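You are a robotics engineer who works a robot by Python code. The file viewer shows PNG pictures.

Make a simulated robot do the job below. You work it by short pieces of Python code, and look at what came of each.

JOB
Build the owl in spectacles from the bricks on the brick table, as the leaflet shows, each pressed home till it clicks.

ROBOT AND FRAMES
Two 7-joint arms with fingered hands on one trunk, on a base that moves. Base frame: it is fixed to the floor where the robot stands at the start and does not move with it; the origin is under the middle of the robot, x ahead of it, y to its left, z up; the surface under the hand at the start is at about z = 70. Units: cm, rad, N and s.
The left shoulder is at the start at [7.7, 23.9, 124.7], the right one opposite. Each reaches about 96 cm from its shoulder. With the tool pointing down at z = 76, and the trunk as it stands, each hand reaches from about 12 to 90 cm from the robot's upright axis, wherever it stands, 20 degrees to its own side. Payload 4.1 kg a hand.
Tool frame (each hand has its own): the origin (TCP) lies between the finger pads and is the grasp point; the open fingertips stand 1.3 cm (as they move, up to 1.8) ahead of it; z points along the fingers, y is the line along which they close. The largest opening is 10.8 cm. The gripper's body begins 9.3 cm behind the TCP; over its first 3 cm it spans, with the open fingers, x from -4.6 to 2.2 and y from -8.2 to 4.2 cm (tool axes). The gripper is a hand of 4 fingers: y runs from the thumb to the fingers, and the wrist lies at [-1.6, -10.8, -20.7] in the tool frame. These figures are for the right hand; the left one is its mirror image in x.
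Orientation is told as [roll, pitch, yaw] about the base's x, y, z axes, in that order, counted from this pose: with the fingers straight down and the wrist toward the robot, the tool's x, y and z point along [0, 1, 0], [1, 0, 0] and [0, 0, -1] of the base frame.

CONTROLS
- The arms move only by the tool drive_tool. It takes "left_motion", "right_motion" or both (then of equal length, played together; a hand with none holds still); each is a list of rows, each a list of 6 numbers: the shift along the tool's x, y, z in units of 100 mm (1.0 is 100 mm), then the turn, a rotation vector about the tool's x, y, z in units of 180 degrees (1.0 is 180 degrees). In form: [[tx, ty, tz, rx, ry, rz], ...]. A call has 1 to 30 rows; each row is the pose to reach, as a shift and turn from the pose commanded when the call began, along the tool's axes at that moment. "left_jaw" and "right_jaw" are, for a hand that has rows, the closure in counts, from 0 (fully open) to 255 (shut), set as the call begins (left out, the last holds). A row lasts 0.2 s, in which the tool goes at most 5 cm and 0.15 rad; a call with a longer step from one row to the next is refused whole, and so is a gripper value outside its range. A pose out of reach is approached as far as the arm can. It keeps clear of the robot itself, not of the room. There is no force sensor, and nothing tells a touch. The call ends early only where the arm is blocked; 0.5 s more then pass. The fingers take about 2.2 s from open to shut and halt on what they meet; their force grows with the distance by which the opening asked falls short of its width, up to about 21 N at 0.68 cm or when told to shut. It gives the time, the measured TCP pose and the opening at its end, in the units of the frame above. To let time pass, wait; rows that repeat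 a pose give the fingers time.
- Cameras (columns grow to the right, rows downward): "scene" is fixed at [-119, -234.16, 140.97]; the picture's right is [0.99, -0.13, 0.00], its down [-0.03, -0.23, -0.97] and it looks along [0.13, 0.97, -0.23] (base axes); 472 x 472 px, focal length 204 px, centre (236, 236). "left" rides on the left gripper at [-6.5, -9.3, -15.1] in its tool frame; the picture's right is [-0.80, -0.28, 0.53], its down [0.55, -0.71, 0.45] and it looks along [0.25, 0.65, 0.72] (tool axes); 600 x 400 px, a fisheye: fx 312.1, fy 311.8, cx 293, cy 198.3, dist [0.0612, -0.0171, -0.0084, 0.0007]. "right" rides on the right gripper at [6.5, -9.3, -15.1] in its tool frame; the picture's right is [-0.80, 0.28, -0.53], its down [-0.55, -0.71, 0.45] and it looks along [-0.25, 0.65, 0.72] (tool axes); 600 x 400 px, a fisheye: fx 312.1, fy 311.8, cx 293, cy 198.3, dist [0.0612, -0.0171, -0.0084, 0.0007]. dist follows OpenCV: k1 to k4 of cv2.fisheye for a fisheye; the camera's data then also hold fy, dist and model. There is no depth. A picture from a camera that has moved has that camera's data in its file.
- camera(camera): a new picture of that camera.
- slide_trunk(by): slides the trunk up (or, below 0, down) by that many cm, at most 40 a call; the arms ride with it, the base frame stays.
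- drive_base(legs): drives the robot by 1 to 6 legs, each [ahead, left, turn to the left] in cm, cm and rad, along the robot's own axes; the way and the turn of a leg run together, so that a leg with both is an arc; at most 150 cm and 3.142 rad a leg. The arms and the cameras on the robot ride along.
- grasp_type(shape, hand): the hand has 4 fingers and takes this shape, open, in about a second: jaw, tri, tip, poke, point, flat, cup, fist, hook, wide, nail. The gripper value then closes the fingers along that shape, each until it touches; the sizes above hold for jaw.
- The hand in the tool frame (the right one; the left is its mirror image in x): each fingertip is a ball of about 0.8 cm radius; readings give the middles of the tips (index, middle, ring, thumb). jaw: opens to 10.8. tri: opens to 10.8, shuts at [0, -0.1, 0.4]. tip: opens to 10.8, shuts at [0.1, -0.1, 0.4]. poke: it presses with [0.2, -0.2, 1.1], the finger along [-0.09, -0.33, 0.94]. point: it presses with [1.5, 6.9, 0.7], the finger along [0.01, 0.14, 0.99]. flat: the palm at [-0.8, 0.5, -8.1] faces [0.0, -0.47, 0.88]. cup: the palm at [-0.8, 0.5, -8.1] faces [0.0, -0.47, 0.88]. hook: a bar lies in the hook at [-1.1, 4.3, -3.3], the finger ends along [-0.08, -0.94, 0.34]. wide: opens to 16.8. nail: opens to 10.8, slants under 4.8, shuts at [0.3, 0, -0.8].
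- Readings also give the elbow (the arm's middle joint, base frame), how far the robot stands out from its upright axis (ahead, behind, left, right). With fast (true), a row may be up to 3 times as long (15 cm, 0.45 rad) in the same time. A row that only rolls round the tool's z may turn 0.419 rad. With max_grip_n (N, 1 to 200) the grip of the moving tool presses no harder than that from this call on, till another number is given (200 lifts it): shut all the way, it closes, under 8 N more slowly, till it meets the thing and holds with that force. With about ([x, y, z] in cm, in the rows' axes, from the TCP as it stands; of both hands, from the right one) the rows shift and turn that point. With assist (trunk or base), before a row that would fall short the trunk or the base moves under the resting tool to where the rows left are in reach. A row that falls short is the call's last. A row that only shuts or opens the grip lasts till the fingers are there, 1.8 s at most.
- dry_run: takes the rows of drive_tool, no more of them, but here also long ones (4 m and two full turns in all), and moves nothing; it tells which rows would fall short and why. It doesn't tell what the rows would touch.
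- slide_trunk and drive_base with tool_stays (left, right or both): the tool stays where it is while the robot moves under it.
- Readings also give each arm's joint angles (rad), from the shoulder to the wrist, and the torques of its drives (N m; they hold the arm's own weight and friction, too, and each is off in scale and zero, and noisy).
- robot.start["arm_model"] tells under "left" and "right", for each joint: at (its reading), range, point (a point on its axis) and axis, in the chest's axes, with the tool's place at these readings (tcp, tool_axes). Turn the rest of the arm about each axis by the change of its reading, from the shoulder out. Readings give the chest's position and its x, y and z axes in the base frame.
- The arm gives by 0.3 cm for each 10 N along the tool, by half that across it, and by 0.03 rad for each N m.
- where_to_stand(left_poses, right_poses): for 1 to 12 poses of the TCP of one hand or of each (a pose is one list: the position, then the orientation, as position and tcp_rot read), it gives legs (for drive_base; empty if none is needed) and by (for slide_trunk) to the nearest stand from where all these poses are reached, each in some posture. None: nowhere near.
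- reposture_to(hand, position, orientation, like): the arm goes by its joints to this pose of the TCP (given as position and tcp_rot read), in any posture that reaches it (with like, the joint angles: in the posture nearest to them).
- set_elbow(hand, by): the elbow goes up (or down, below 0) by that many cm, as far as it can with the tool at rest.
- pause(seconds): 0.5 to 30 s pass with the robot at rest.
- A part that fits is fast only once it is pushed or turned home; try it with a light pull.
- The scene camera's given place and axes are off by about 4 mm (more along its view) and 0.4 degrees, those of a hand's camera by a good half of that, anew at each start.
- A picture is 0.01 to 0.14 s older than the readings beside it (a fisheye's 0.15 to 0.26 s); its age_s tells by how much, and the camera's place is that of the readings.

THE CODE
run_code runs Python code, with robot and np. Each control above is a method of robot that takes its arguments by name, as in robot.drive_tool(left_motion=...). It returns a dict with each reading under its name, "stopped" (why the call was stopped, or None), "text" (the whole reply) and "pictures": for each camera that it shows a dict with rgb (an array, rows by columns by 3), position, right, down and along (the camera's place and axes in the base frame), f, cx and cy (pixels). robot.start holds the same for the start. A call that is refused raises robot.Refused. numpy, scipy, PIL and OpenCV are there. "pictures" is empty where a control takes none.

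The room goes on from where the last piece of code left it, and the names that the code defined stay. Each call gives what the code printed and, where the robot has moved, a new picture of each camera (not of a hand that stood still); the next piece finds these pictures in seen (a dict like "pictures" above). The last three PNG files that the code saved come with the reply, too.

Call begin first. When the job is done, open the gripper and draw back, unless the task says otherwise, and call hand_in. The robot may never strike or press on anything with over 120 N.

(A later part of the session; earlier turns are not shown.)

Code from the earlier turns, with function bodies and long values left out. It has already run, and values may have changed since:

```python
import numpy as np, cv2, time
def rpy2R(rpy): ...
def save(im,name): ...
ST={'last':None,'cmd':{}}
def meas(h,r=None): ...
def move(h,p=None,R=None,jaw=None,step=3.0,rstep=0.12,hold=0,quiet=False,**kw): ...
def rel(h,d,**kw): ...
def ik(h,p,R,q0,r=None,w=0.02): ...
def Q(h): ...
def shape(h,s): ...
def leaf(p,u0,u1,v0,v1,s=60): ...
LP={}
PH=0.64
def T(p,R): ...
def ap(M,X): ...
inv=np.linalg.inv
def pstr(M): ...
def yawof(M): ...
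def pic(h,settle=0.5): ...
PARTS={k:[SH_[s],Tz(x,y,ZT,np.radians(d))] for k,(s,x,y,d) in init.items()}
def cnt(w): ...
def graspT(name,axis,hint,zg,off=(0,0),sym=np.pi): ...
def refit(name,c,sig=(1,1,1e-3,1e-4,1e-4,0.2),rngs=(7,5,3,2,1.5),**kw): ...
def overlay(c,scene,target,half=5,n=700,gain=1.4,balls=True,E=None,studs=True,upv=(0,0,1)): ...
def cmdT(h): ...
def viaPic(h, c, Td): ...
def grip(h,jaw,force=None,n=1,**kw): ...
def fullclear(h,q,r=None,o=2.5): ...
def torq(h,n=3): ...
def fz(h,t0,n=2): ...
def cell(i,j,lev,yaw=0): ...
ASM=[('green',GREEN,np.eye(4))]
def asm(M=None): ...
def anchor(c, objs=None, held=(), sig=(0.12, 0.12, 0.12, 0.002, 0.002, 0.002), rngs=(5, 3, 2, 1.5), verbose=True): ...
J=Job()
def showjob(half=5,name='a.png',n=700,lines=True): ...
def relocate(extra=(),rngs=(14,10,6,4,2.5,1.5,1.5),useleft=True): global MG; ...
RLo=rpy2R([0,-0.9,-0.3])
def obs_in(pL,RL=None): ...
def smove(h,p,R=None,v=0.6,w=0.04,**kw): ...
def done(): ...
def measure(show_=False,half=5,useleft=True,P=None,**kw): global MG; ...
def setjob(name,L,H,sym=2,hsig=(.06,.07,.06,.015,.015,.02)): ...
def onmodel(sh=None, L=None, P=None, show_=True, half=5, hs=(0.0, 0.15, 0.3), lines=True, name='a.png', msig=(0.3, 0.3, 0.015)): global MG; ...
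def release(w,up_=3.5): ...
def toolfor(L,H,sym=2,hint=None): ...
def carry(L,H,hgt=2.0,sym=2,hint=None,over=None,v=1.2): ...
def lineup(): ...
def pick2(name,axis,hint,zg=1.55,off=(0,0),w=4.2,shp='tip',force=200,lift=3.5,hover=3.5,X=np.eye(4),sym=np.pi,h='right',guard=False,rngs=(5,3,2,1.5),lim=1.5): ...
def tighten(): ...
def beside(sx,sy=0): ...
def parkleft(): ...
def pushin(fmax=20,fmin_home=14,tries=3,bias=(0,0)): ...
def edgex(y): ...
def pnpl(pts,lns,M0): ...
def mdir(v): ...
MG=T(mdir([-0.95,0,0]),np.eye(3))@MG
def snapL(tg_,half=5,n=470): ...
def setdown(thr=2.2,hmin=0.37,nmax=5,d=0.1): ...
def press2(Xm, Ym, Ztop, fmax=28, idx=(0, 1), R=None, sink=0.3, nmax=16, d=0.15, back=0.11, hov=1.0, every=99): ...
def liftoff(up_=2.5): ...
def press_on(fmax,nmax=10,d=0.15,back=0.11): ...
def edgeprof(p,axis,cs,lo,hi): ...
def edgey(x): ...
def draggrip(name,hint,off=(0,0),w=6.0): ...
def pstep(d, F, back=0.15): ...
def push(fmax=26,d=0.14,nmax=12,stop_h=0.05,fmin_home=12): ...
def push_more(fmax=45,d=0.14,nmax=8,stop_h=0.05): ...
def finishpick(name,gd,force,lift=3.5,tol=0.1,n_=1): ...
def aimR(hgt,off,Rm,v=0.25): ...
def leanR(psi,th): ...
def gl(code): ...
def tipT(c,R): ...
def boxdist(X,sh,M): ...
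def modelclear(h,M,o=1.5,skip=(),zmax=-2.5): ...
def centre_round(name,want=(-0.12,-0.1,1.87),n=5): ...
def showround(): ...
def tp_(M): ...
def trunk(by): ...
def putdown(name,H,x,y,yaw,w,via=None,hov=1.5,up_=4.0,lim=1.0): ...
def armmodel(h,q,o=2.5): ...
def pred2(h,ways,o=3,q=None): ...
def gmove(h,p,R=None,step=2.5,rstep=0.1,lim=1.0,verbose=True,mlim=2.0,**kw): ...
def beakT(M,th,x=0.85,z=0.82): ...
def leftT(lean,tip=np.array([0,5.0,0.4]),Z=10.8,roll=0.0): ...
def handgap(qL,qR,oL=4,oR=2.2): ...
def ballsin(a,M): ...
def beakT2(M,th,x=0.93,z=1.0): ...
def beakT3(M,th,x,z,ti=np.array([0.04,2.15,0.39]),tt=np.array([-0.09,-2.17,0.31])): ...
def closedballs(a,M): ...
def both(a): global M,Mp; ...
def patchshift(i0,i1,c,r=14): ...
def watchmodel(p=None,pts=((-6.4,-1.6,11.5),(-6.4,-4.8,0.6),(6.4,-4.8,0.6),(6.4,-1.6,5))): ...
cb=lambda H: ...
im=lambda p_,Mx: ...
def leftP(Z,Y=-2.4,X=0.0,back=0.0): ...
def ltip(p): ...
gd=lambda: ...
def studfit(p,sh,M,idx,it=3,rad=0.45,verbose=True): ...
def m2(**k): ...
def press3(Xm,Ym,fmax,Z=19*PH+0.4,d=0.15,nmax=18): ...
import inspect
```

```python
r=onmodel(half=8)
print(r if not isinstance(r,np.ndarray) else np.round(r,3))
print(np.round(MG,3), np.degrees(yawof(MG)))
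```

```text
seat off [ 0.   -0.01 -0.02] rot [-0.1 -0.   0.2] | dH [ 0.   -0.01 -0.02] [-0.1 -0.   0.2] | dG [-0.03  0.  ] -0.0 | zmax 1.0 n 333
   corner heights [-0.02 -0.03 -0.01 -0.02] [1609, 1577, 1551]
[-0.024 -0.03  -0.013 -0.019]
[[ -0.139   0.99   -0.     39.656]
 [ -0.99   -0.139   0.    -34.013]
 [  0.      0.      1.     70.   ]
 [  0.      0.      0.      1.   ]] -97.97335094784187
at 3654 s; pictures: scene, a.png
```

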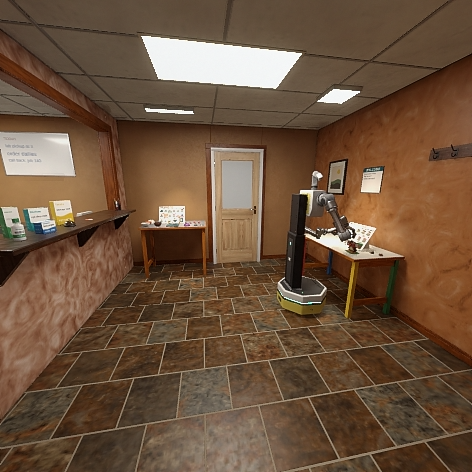

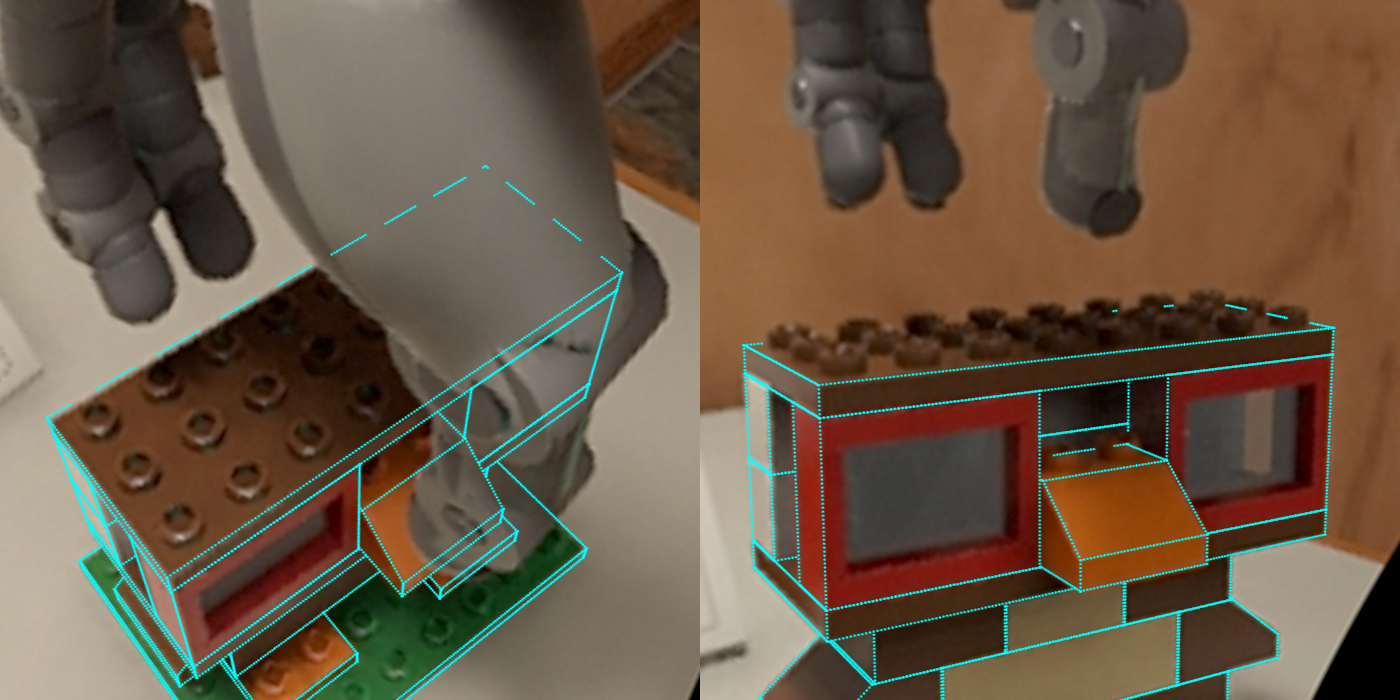

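```python
r=onmodel(half=8,lines=False)
print({k:(np.round(v[1][:3,3],1),round(np.degrees(yawof(v[1])),1)) for k,v in PARTS.items()})
print([(n,np.round(L[:3,3],2).tolist(),round(np.degrees(yawof(L)))) for n,s,L in ASM])
```

```text
seat off [ 0.   -0.01 -0.02] rot [0.  0.  0.2] | dH [ 0.   -0.01 -0.02] [0.  0.  0.2] | dG [-0. -0.] -0.0 | zmax 1.0 n 342
   corner heights [-0.02 -0.02 -0.02 -0.02] [1580, 1536, 1526]
{'s3': (array([ 58.7, -41. ,  70. ]), np.float64(145.1)), 's4': (array([ 61.8, -49.4,  70. ]), np.float64(-110.6)), 'p38': (array([25.8, -3.9, 70. ]), np.float64(1.7))}
[('green', [0.0, 0.0, 0.0], 0), ('oA', [-3.2, -0.8, 0.64], -180), ('oB', [3.2, -0.8, 0.64], -180), ('b26', [0.0, 0.0, 1.28], -180), ('t24', [0.0, 0.0, 3.2], 0), ('s1', [-4.8, 0.0, 3.2], 180), ('s2', [4.8, 0.0, 3.2], 0), ('bA', [-3.2, 0.0, 5.12], 0), ('t22', [0.0, 0.0, 5.12], 0), ('bB', [3.2, 0.0, 5.12], 90), ('pA', [3.2, -0.8, 7.04], 0), ('pB', [-3.2, -0.8, 7.04], -180), ('w18', [0.0, 0.8, 7.68], 0), ('kA', [-4.0, -0.8, 7.68], 88), ('kB', [4.0, -0.8, 7.68], 88), ('wA', [-3.2, 0.8, 9.6], 0), ('wB', [3.2, 0.8, 9.6], 0), ('rB', [-4.0, -2.4, 7.68], 180), ('rA', [4.0, -2.4, 7.68], 180), ('beak', [0.0, -3.2, 7.68], -90)]
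at 3654 s; pictures: scene, a.png
```

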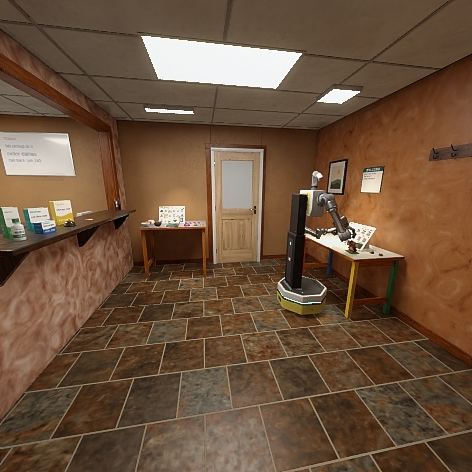

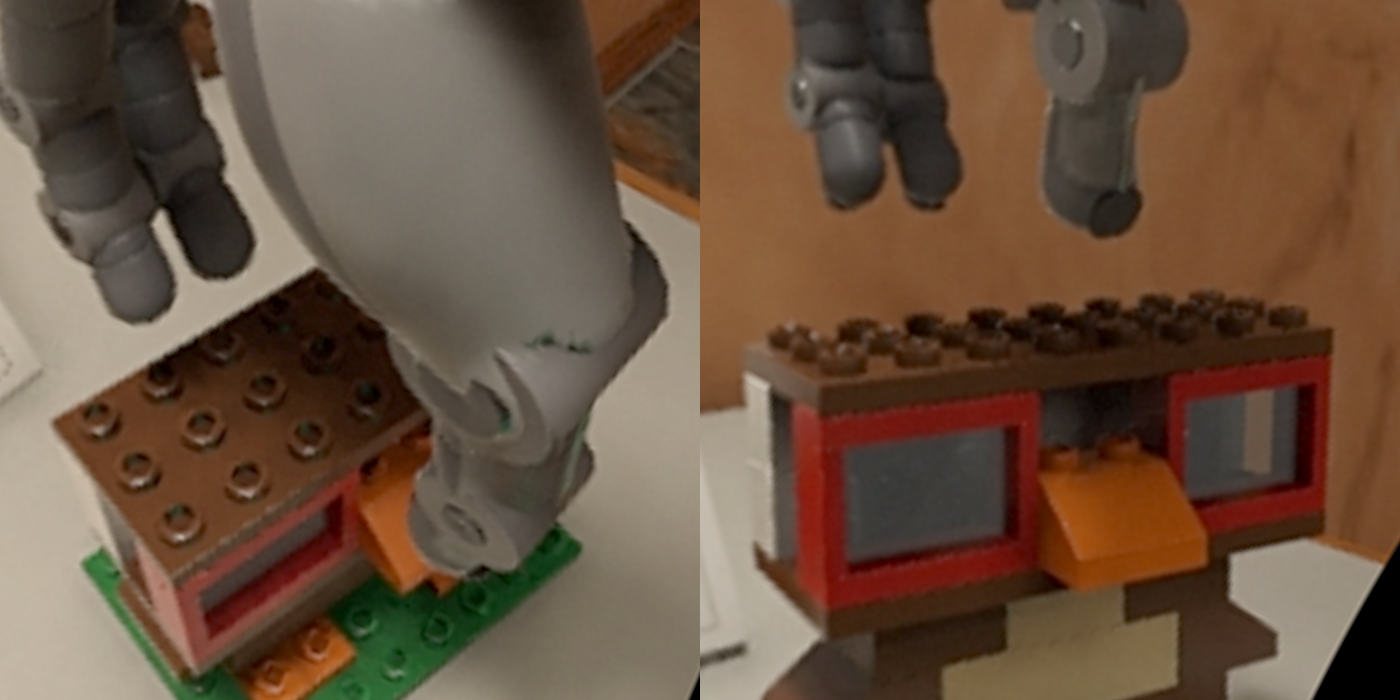

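```python
done(); print(list(LP.keys()))
```

```text
[(37, 21), (29, 21), (21, 21), (13, 21), (5, 21), (5, 13), (13, 13), (21, 13), (29, 13), (37, 13), (36, 7), (28, 7), (21, 7), (13, 7), (5, 7)]
at 3654 s; pictures: none, as the robot has not moved
```

```python
ims=[leaf(LP[(u,7)],u-5,u+5,0,11,s=62) for u in (5,13,21,28,36)]
save(np.hstack(ims[0:3]),'a.png'); save(np.hstack(ims[2:5]),'b.png')
```

```text
at 3654 s; pictures: a.png, b.png
```

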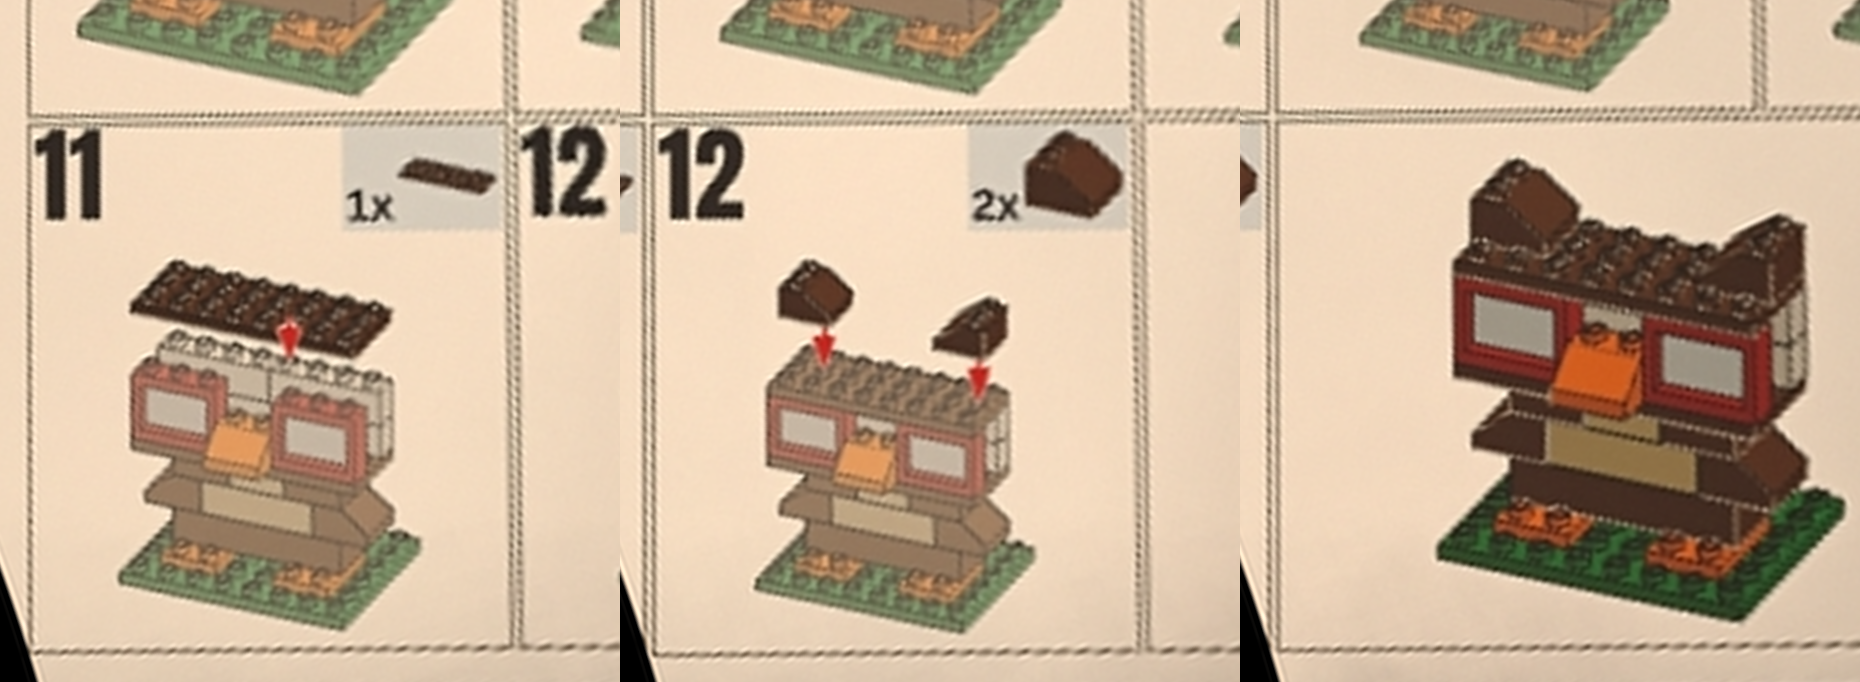

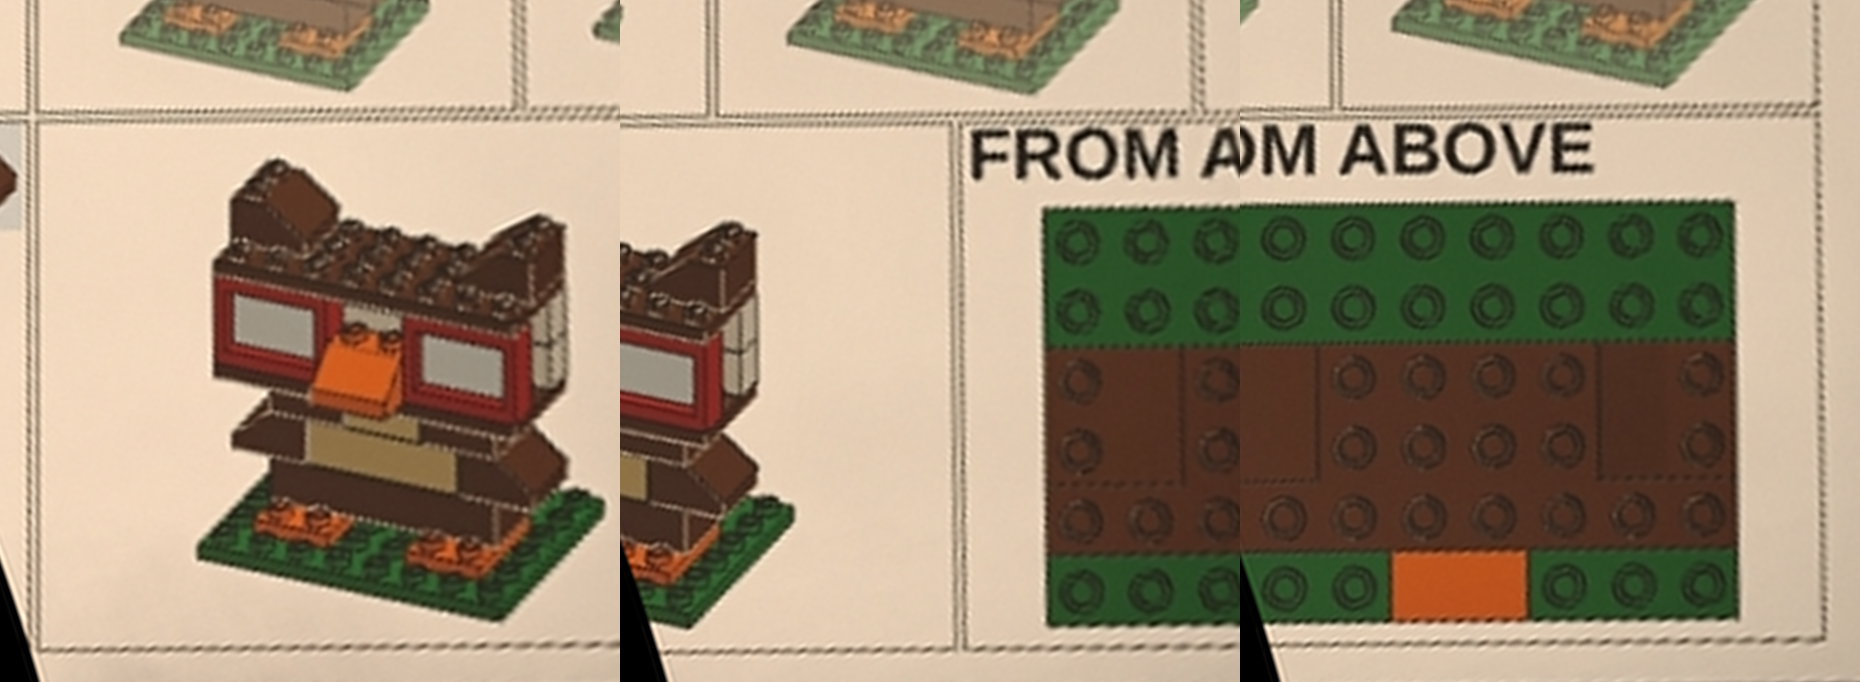

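```python
smove('right',ST['cmd']['right'][0]+[0,0,4],v=1.0)
move('left',[35,-12,85],RLo,quiet=True,step=2); parkleft()
print(Q('right'),meas('right'))
q=pred2('right',[([40,-48,91],-0.2),([52,-48,88],-0.3),([61.8,-48.7,76],np.radians(-21)),([61.8,-48.7,71.5],np.radians(-21))])
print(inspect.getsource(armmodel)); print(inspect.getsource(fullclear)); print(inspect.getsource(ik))
```

```text
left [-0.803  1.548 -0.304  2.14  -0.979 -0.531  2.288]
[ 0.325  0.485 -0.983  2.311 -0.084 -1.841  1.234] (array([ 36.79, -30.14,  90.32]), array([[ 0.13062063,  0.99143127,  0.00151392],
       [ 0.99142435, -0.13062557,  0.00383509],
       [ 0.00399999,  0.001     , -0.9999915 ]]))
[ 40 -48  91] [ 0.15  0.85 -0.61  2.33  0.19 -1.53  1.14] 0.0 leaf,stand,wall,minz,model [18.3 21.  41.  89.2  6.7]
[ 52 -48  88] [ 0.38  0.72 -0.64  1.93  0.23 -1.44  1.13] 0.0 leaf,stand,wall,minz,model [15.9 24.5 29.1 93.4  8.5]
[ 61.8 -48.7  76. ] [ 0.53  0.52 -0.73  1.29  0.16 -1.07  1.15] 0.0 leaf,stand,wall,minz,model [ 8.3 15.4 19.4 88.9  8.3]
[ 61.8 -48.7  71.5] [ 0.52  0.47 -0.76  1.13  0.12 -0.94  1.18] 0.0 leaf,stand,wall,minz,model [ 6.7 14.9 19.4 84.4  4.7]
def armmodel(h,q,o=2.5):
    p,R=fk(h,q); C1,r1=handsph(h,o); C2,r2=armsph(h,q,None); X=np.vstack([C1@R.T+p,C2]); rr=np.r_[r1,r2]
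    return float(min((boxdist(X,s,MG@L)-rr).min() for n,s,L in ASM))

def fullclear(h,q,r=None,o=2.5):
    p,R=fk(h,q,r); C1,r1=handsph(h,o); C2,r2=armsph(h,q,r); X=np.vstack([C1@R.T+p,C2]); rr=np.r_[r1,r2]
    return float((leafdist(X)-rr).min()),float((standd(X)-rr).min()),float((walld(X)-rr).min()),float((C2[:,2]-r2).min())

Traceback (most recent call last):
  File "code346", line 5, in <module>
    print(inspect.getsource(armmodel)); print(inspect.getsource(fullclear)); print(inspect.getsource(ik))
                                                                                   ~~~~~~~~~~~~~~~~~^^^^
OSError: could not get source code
at 3660 s; pictures: scene, right, left
```

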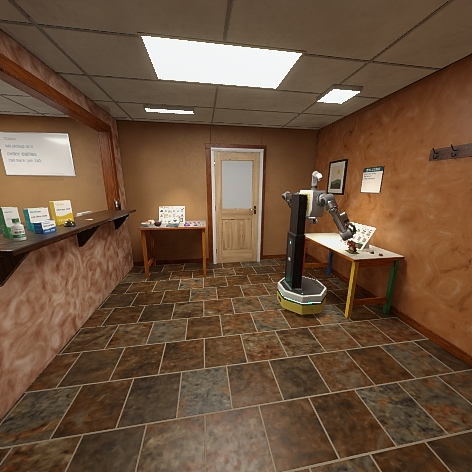

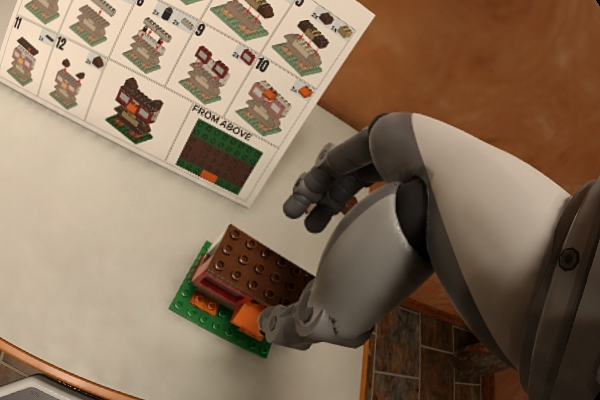

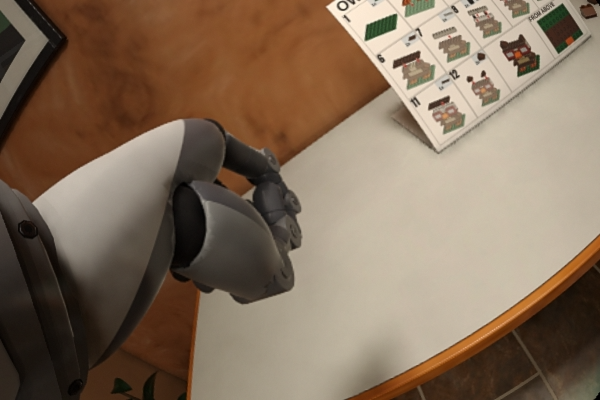

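```python
gmove('right',[40,-48,91],[0,0,-0.2]); 
shape('right','tip'); grip('right',cnt(4.2),force=200,n=2)
gmove('right',[52,-48,88],[0,0,-0.3])
gd=lambda: graspT('s4','y',np.radians(-21),1.55,off=(-0.72,0))
g=gd(); print(pstr(g) if False else g[:3,3].round(2), np.degrees(yawof(g)))
gmove('right',g[:3,3]+[0,0,4.5],g[:3,:3])
a=pic('right'); refit('s4',a); 
save(np.hstack([overlay(a,[tuple(PARTS['s4'])],PARTS['s4'][1][:3,3]+[0,0,1],5,700),overlay(a,[],PARTS['s4'][1][:3,3]+[0,0,1],5,700,balls=False)]),'a.png')
print(pstr(PARTS['s4'][1]))
```

```text
right [ 39.92 -47.97  90.64] [ 0.143  0.848 -0.623  2.334  0.18  -1.531  1.147] [22.7 29.3 41.7 94.3  9.6]
right [ 51.9  -48.    87.86] [ 0.372  0.721 -0.654  1.941  0.216 -1.445  1.148] [15.9 24.4 29.9 93.6 10.5]
[ 62.1  -48.77  71.55] 69.37052164651408
right [ 62.04 -48.64  75.65] [ 0.522  0.518 -0.737  1.279  0.15  -1.056  1.152] [ 8.2 15.3 19.8 88.7  8.1]
fit [62.006 -49.481 70.000 | 0.0 -0.0 -110.37] n 127 med 0.08 sd [0.008 0.008 0.001 0.    0.    0.007]
[62.006 -49.481 70.000 | 0.0 -0.0 -110.37]
at 3678 s; pictures: scene, right, a.png
```

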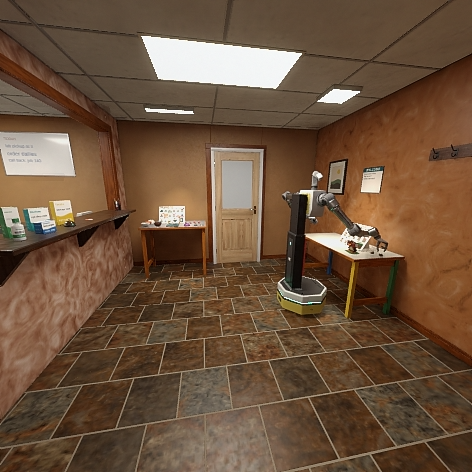

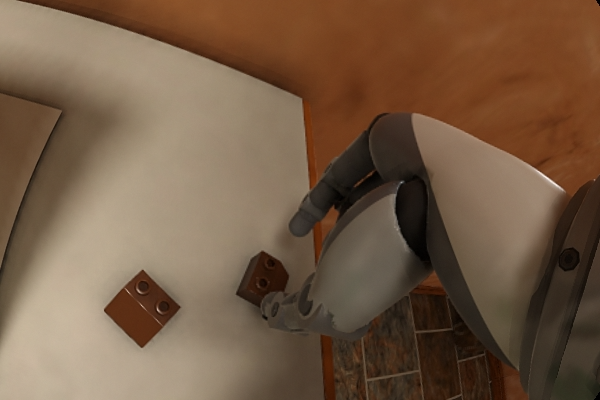

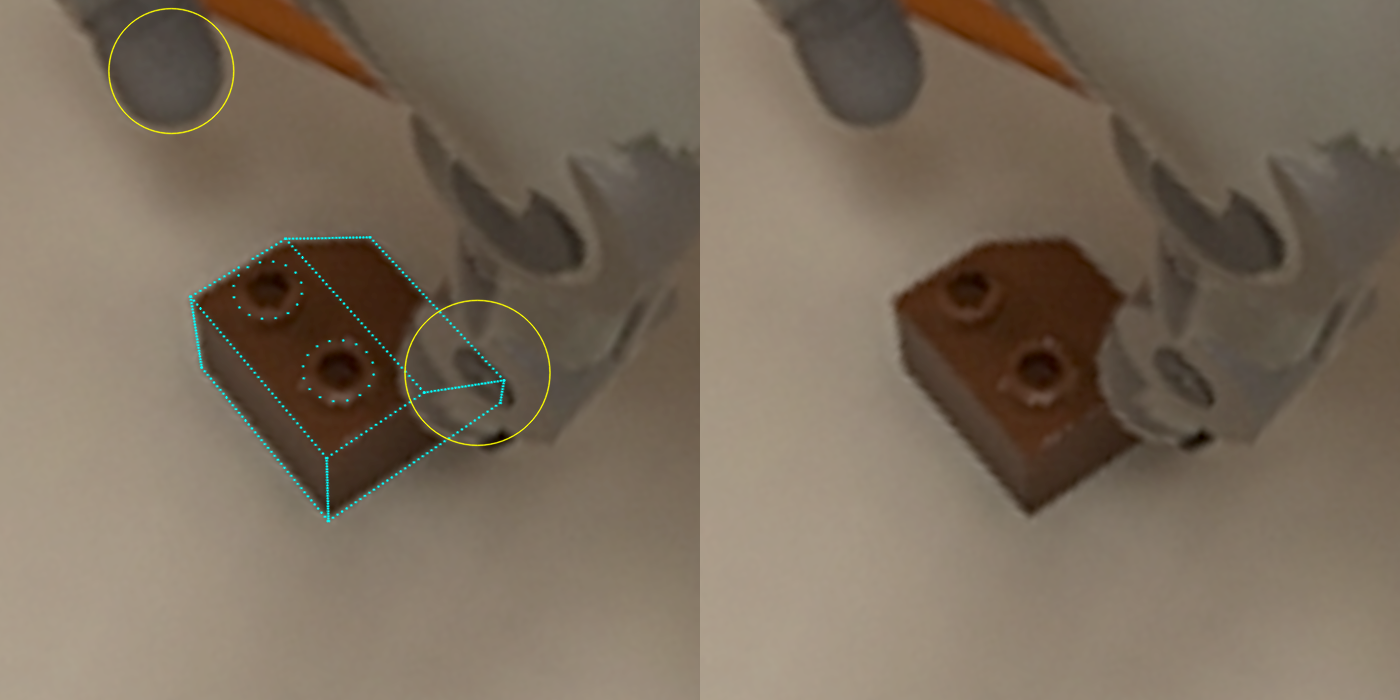

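```python
H=pick2('s4','y',np.radians(-21),zg=1.68,off=(-0.45,0),w=4.2,shp='tip',force=15,lift=4,hover=3.5,guard=True)
print(H.round(2))
a=pic('right'); M=a['T']@H
save(np.hstack([overlay(a,[(PARTS['s4'][0],M)],M[:3,3]+[0,0,1],5,700),overlay(a,[],M[:3,3]+[0,0,1],5,700,balls=False)]),'a.png')
print('tips in part',ap(inv(H),np.array(ST['last']['right_fingertips'])).round(2))
```

```text
right [ 62.05 -48.87  74.67] [ 0.524  0.513 -0.742  1.248  0.148 -1.028  1.143] [ 8.  15.3 19.7 87.9  7.6]
fit [61.920 -49.484 70.000 | 0.0 -0.0 -110.36] n 130 med 0.13 sd [0.009 0.007 0.001 0.    0.    0.007]
right [ 62.06 -49.04  72.  ] [ 0.517  0.478 -0.747  1.157  0.122 -0.953  1.161] [ 7.2 15.2 19.8 85.1  5.3]
grasp err [-0.08  0.04  0.1 ]
w 2.4 [[0.14, 1.87, 0.51], [-0.87, -0.17, -6.28], [-2.72, -0.5, -7.15], [-0.1, -2.23, 0.32]]
[[-1.    0.    0.   -0.44]
 [ 0.    1.   -0.   -0.18]
 [-0.   -0.   -1.    1.58]
 [ 0.    0.    0.    1.  ]]
tips in part [[-0.41  1.94  1.21]
 [ 0.49 -0.11  7.91]
 [ 2.31 -0.32  8.72]
 [-0.35 -2.05  1.27]]
at 3689 s; pictures: scene, right, a.png
```

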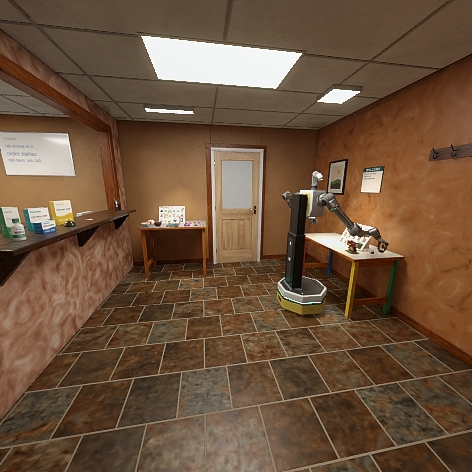

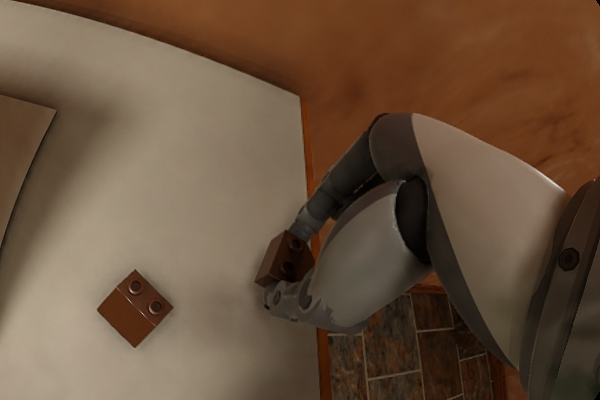

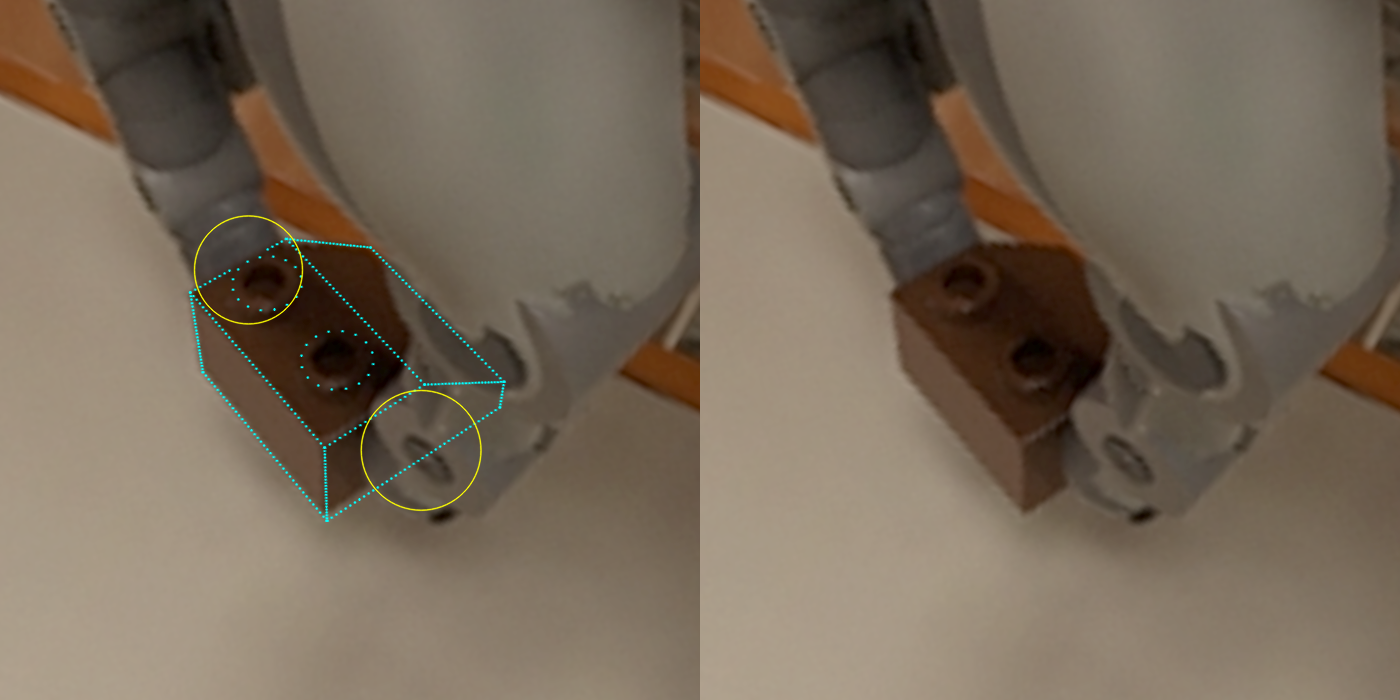

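```python
L=cell(0.5,2.5,19,0); YM=yawof(MG)+np.pi/2
M=toolfor(L,H,1,YM); print(M[:3,3].round(2), np.degrees(yawof(M)), M[:3,:3].round(2))
pred2('right',[([58,-48.5,89],-0.3),(M[:3,3]+[0,0,5],M[:3,:3]),(M[:3,3]+[0,0,2],M[:3,:3])])
gmove('right',[58,-48.5,89],[0,0,-0.3],step=1.5)
carry(L,H,hgt=2.2,sym=1,hint=YM,over=5.0)
obs_in([36,ST['cmd']['right'][0][1]+14.5,86])
relocate(extra=[(PARTS['s4'][0],cmdT('right')@H)])
setjob('s4',L,H,1,(0.1,0.1,0.1,0.02,0.04,0.03)); measure(True,5)
```

```text
[ 40.56 -28.86  83.74] 81.8354610677341 [[ 0.14  0.99 -0.  ]
 [ 0.99 -0.14  0.  ]
 [ 0.   -0.   -1.  ]]
[ 58.  -48.5  89. ] [ 0.51  0.69 -0.65  1.75  0.29 -1.38  1.09] 0.0 leaf,stand,wall,minz,model [10.  16.8 19.8 91.5 10.5]
[ 40.6 -28.9  88.7] [ 0.38  0.46 -0.96  2.17 -0.04 -1.76  1.25] 0.0 leaf,stand,wall,minz,model [ 9.5 14.9 25.  88.9  4.8]
[ 40.6 -28.9  85.7] [ 0.35  0.47 -0.99  2.11 -0.07 -1.67  1.27] 0.0 leaf,stand,wall,minz,model [12.9 15.6 39.9 88.6  1.8]
right [ 57.9  -48.47  88.72] [ 0.501  0.693 -0.653  1.759  0.295 -1.386  1.093] [15.1 23.6 23.9 95.2 15.8]
right [ 40.27 -28.87  85.79] [ 0.344  0.461 -0.99   2.117 -0.08  -1.684  1.262]
left [ 36.08 -14.29  86.01] [-0.01   0.555 -1.049  1.827 -1.518 -0.771  1.878] [-1.8, 22.61, 94.89] [19.7 22.3 47.5 80.1]
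model moved [-0.02  0.1  -0.  ] 0.23 [39.632 -33.916 69.997 | 0.0 -0.0 -97.75]
   off [ 0.06 -0.08  2.1 ] rot [-0.7  0.2  0.4] | dH [ 0.07  0.04 -0.03] [ 0.6  0.3 -0.5] | dG [ 0.04 -0.03] 0.0 | zmax 1.4 n 167
at 3709 s; pictures: scene, right, left, a.png
```

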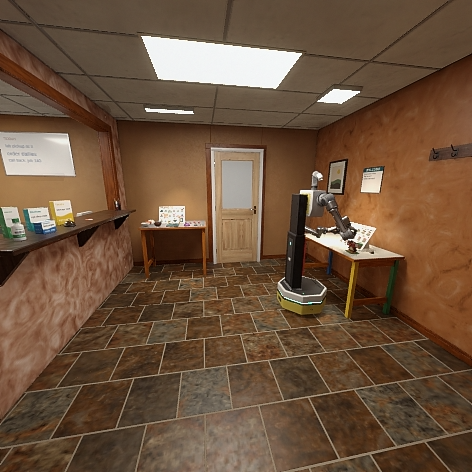

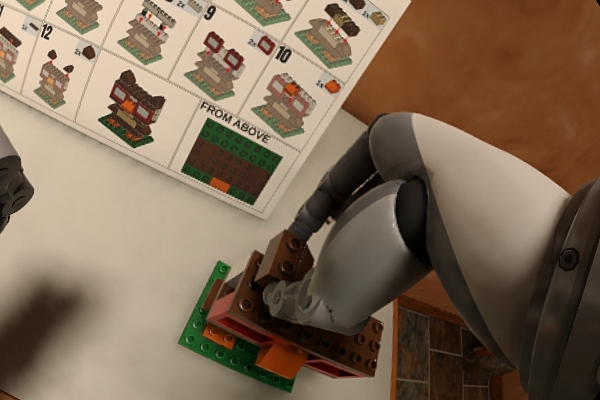

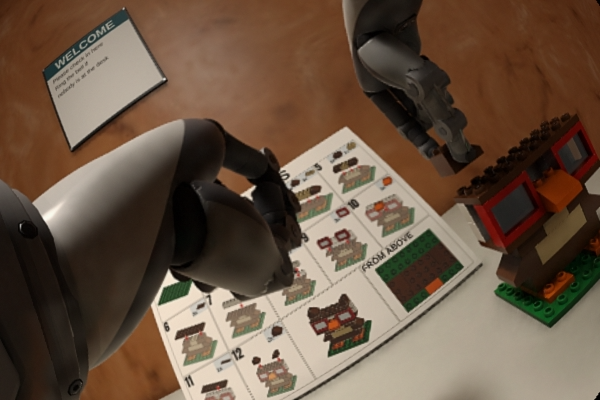

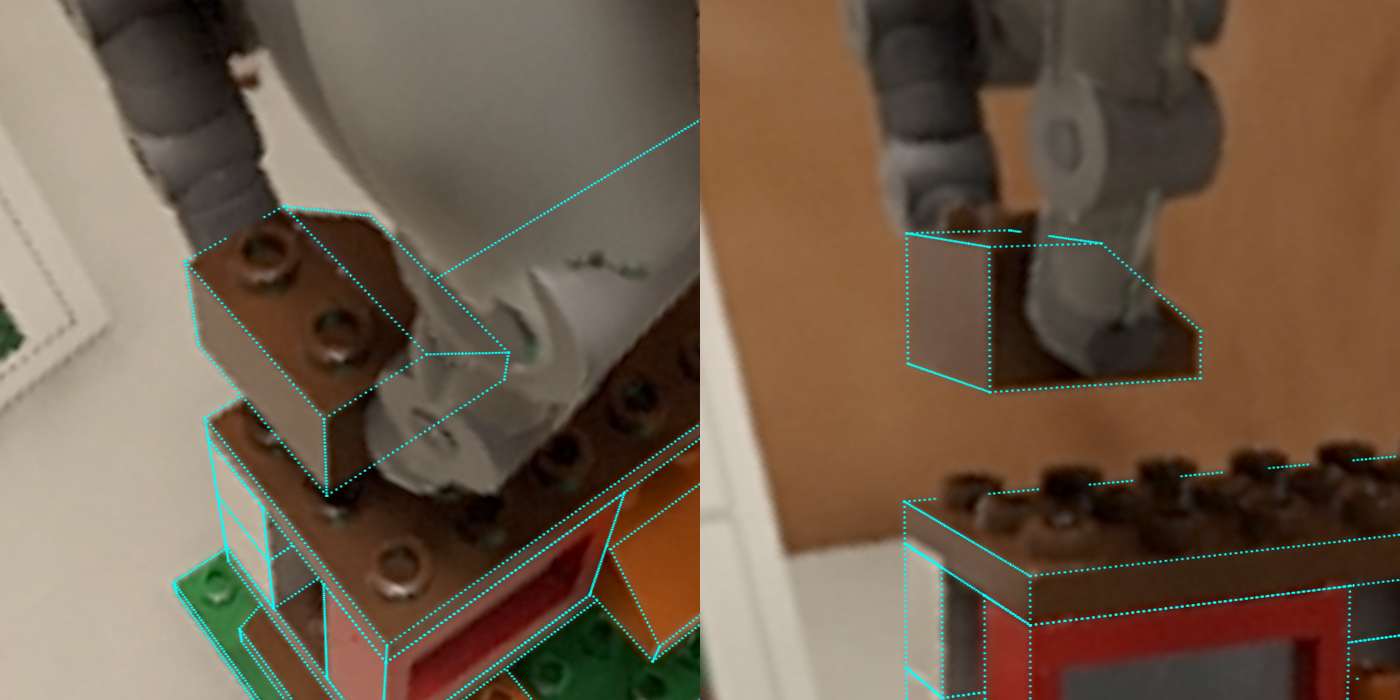

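```python
tighten(); lineup(); pushin(fmax=19,fmin_home=13); showjob(4)
```

```text
off [-0.04  0.04  0.94] rot [-0.4  0.1 -0. ] | dH [-0.    0.02  0.  ] [ 0.2 -0.1 -0. ] | dG [ 0.01 -0.03] 0.0 | zmax 1.3 n 155
   off [-0.11 -0.07  0.77] rot [-0.1  0.2  0. ] | dH [ 0.    0.01 -0.01] [ 0.3  0.1 -0.1] | dG [-0.02 -0.  ] -0.1 | zmax 1.2 n 146
   off [-0.01 -0.11  0.43] rot [-0.  -0.1  0.8] | dH [ 0.01 -0.01 -0.01] [ 0.2 -0.1 -0.9] | dG [ 0.02 -0.01] -0.0 | zmax 1.5 n 135
   off [-0.01  0.05  0.53] rot [ 0.4 -0.3  0.3] | dH [ 0.02 -0.    0.01] [ 0.1 -0.4 -0.9] | dG [-0.01  0.03] 0.0 | zmax 1.2 n 151
F [ 0.2  0.  -0.1]   off [-0.01  0.04  0.46] rot [ 0.4 -0.  -0.5] | dH [-0.01  0.   -0.01] [ 0.2 -0.2 -0.1] | dG [ 0.04 -0.03] 0.0 | zmax 1.1 n 131
F [-0.2 -0.6  2.4]   off [0.01 0.03 0.45] rot [ 0.2 -0.  -0.3] | dH [-0.    0.01 -0.02] [ 0.3 -0.2 -0.3] | dG [-0.  0.] 0.0 | zmax 1.4 n 134
F [-1.1 -1.   4.9]   off [-0.02 -0.    0.45] rot [ 0.3  0.2 -0.4] | dH [-0.01  0.01 -0.01] [ 0.2  0.  -0.2] | dG [-0.01 -0.  ] -0.0 | zmax 1.1 n 133
F [-1.6 -1.4  7.7]   off [-0.02  0.    0.44] rot [-0.6  0.1 -0.1] | dH [-0.02  0.01 -0.03] [ 1.2 -0.1 -0.5] | dG [-0.    0.01] -0.0 | zmax 1.0 n 134
  on top of the studs
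   off [ 0.01 -0.08  0.41] rot [-0.7 -0.3 -0.4] | dH [0.07 0.02 0.06] [ 0.  -0.3 -1.9] | dG [0.3  0.03] 2.1 | zmax 1.8 n 144
   off [ 0.12 -0.11  0.44] rot [ 0.5  0.2 -2. ] | dH [0.1  0.   0.05] [-0.6  0.2  0. ] | dG [0.09 0.1 ] -0.2 | zmax 1.7 n 112
   off [0.09 0.01 0.68] rot [-0.7 -0.1 -0.5] | dH [ 0.   -0.    0.02] [ 0.  -0.1  0.3] | dG [-0.06  0.01] 0.3 | zmax 1.3 n 136
F [ 0.3 -0.  -0.1]   off [ 0.1  -0.01  0.51] rot [-0.4 -0.1 -0.4] | dH [0.   0.   0.03] [-0.3 -0.   0.2] | dG [-0.01 -0.03] -0.0 | zmax 1.1 n 141
F [-0.1 -0.4  2. ]   off [ 0.04 -0.03  0.44] rot [-0.7  0.1  1.1] | dH [ 0.04 -0.    0.01] [-0.   0.2 -1.3] | dG [0.04 0.01] 0.0 | zmax 0.9 n 164
F [-1.6  0.6  4.3]   off [-0.03 -0.08  0.34] rot [-0.4  0.3 -0.1] | dH [ 0.01 -0.04 -0.01] [-0.3  0.3  0.2] | dG [ 0.03 -0.14] -0.2 | zmax 1.4 n 129
F [-1.8 -0.4  6.9]   off [-0.06 -0.09  0.33] rot [-0.2  0.  -0.1] | dH [ 0.   -0.04 -0.03] [-0.4  0.   0.2] | dG [-0.01  0.01] -0.0 | zmax 1.0 n 116
F [-2.7 -1.5 11.5]   off [-0.08 -0.11  0.31] rot [-0.4  0.3 -0.1] | dH [ 0.02 -0.01 -0.01] [ 0.1  0.3 -0.1] | dG [0.02 0.01] 0.0 | zmax 1.1 n 132
F [-2.2 -1.2 11.2]   off [-0.1  -0.12  0.32] rot [-0.1  0.3 -0.1] | dH [ 0.   -0.01 -0.02] [-0.3  0.1  0.1] | dG [-0.  0.] 0.0 | zmax 1.2 n 119
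F [-4.1 -0.5 16.9]   off [-0.1  -0.1   0.29] rot [-0.3  0.5  0.1] | dH [ 0.   -0.01 -0.01] [ 0.1  0.  -0.1] | dG [0.02 0.  ] -0.1 | zmax 1.1 n 118
F [-3.4 -1.  19.5]   off [-0.12 -0.14  0.3 ] rot [-0.2  0.5  0.2] | dH [ 0.03  0.   -0.04] [-0.  -0.1 -0.2] | dG [-0.    0.01] 0.0 | zmax 1.3 n 122
at 3750 s; pictures: scene, right, a.png
```

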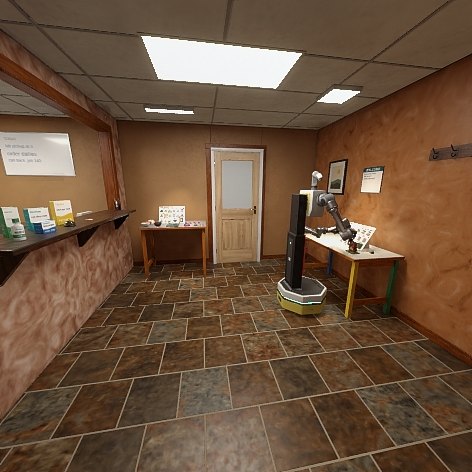

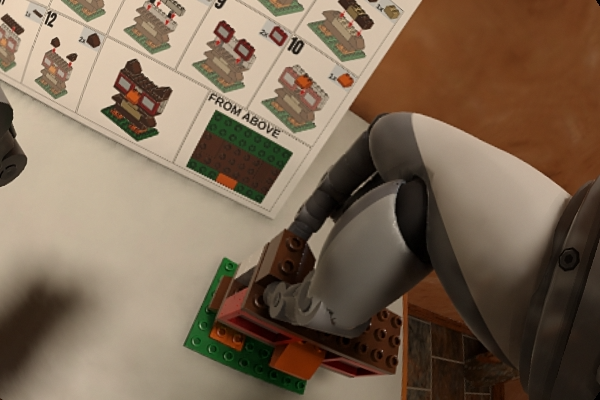

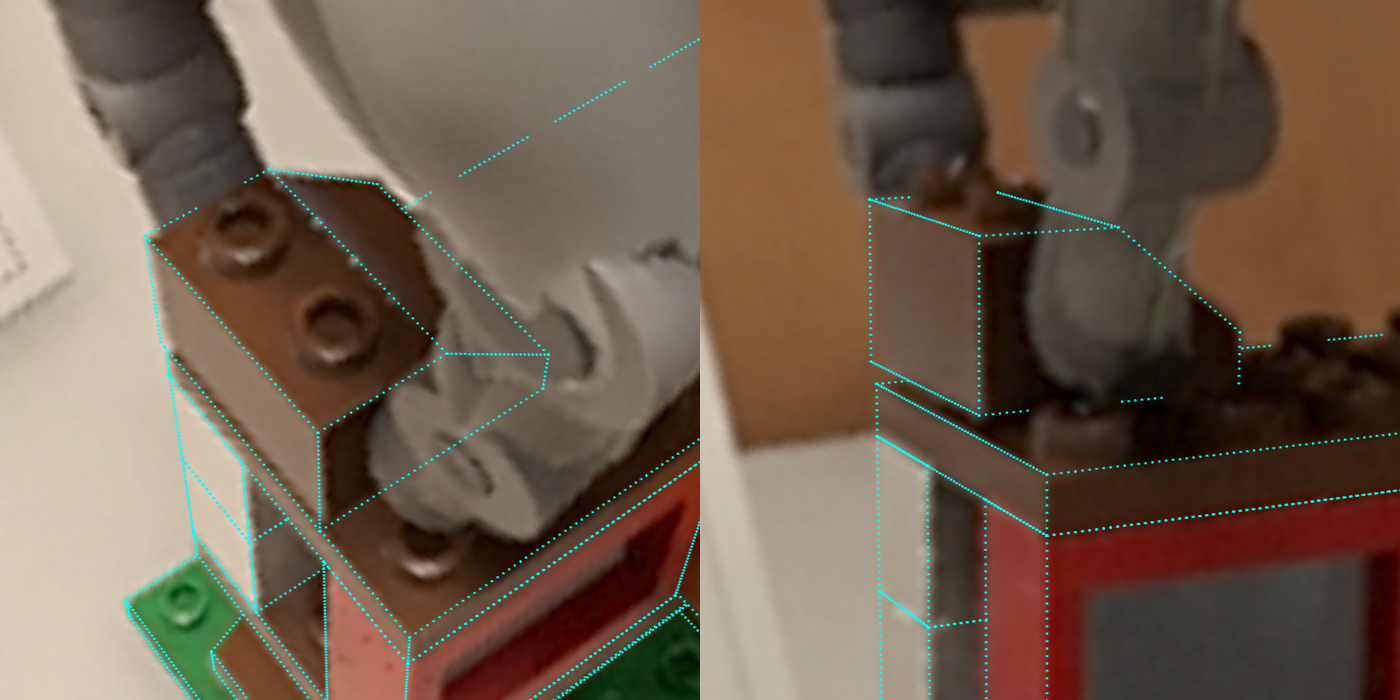

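```python
def bright(im,g=0.55): return (255*(im/255.)**g).astype(np.uint8)
c=ap(MG@J.L,np.array([0,0,0.5]))
save(np.hstack([bright(overlay(p,[],c,3.2,800,balls=False,studs=False)) for p in J.P]),'a.png')
save(np.hstack([bright(overlay(p,asm()+[(J.sh,J.Mh)],c,3.2,800,balls=True,studs=True)) for p in J.P]),'b.png')
print('tips in part',ap(inv(J.H),np.array(ST['last']['right_fingertips'])).round(2)); print(J.err, J.F, fz('right',J.t0,3))
```

```text
tips in part [[-0.37  1.99  1.05]
 [ 0.52 -0.27  7.75]
 [ 2.33 -0.53  8.58]
 [-0.26 -2.1   1.08]]
[-0.1171544  -0.14209627  0.30079866] [-3.41223899 -1.00554292 19.51179045] [-3.60326016 -0.86841656 19.36167761]
at 3752 s; pictures: scene, a.png, b.png
```

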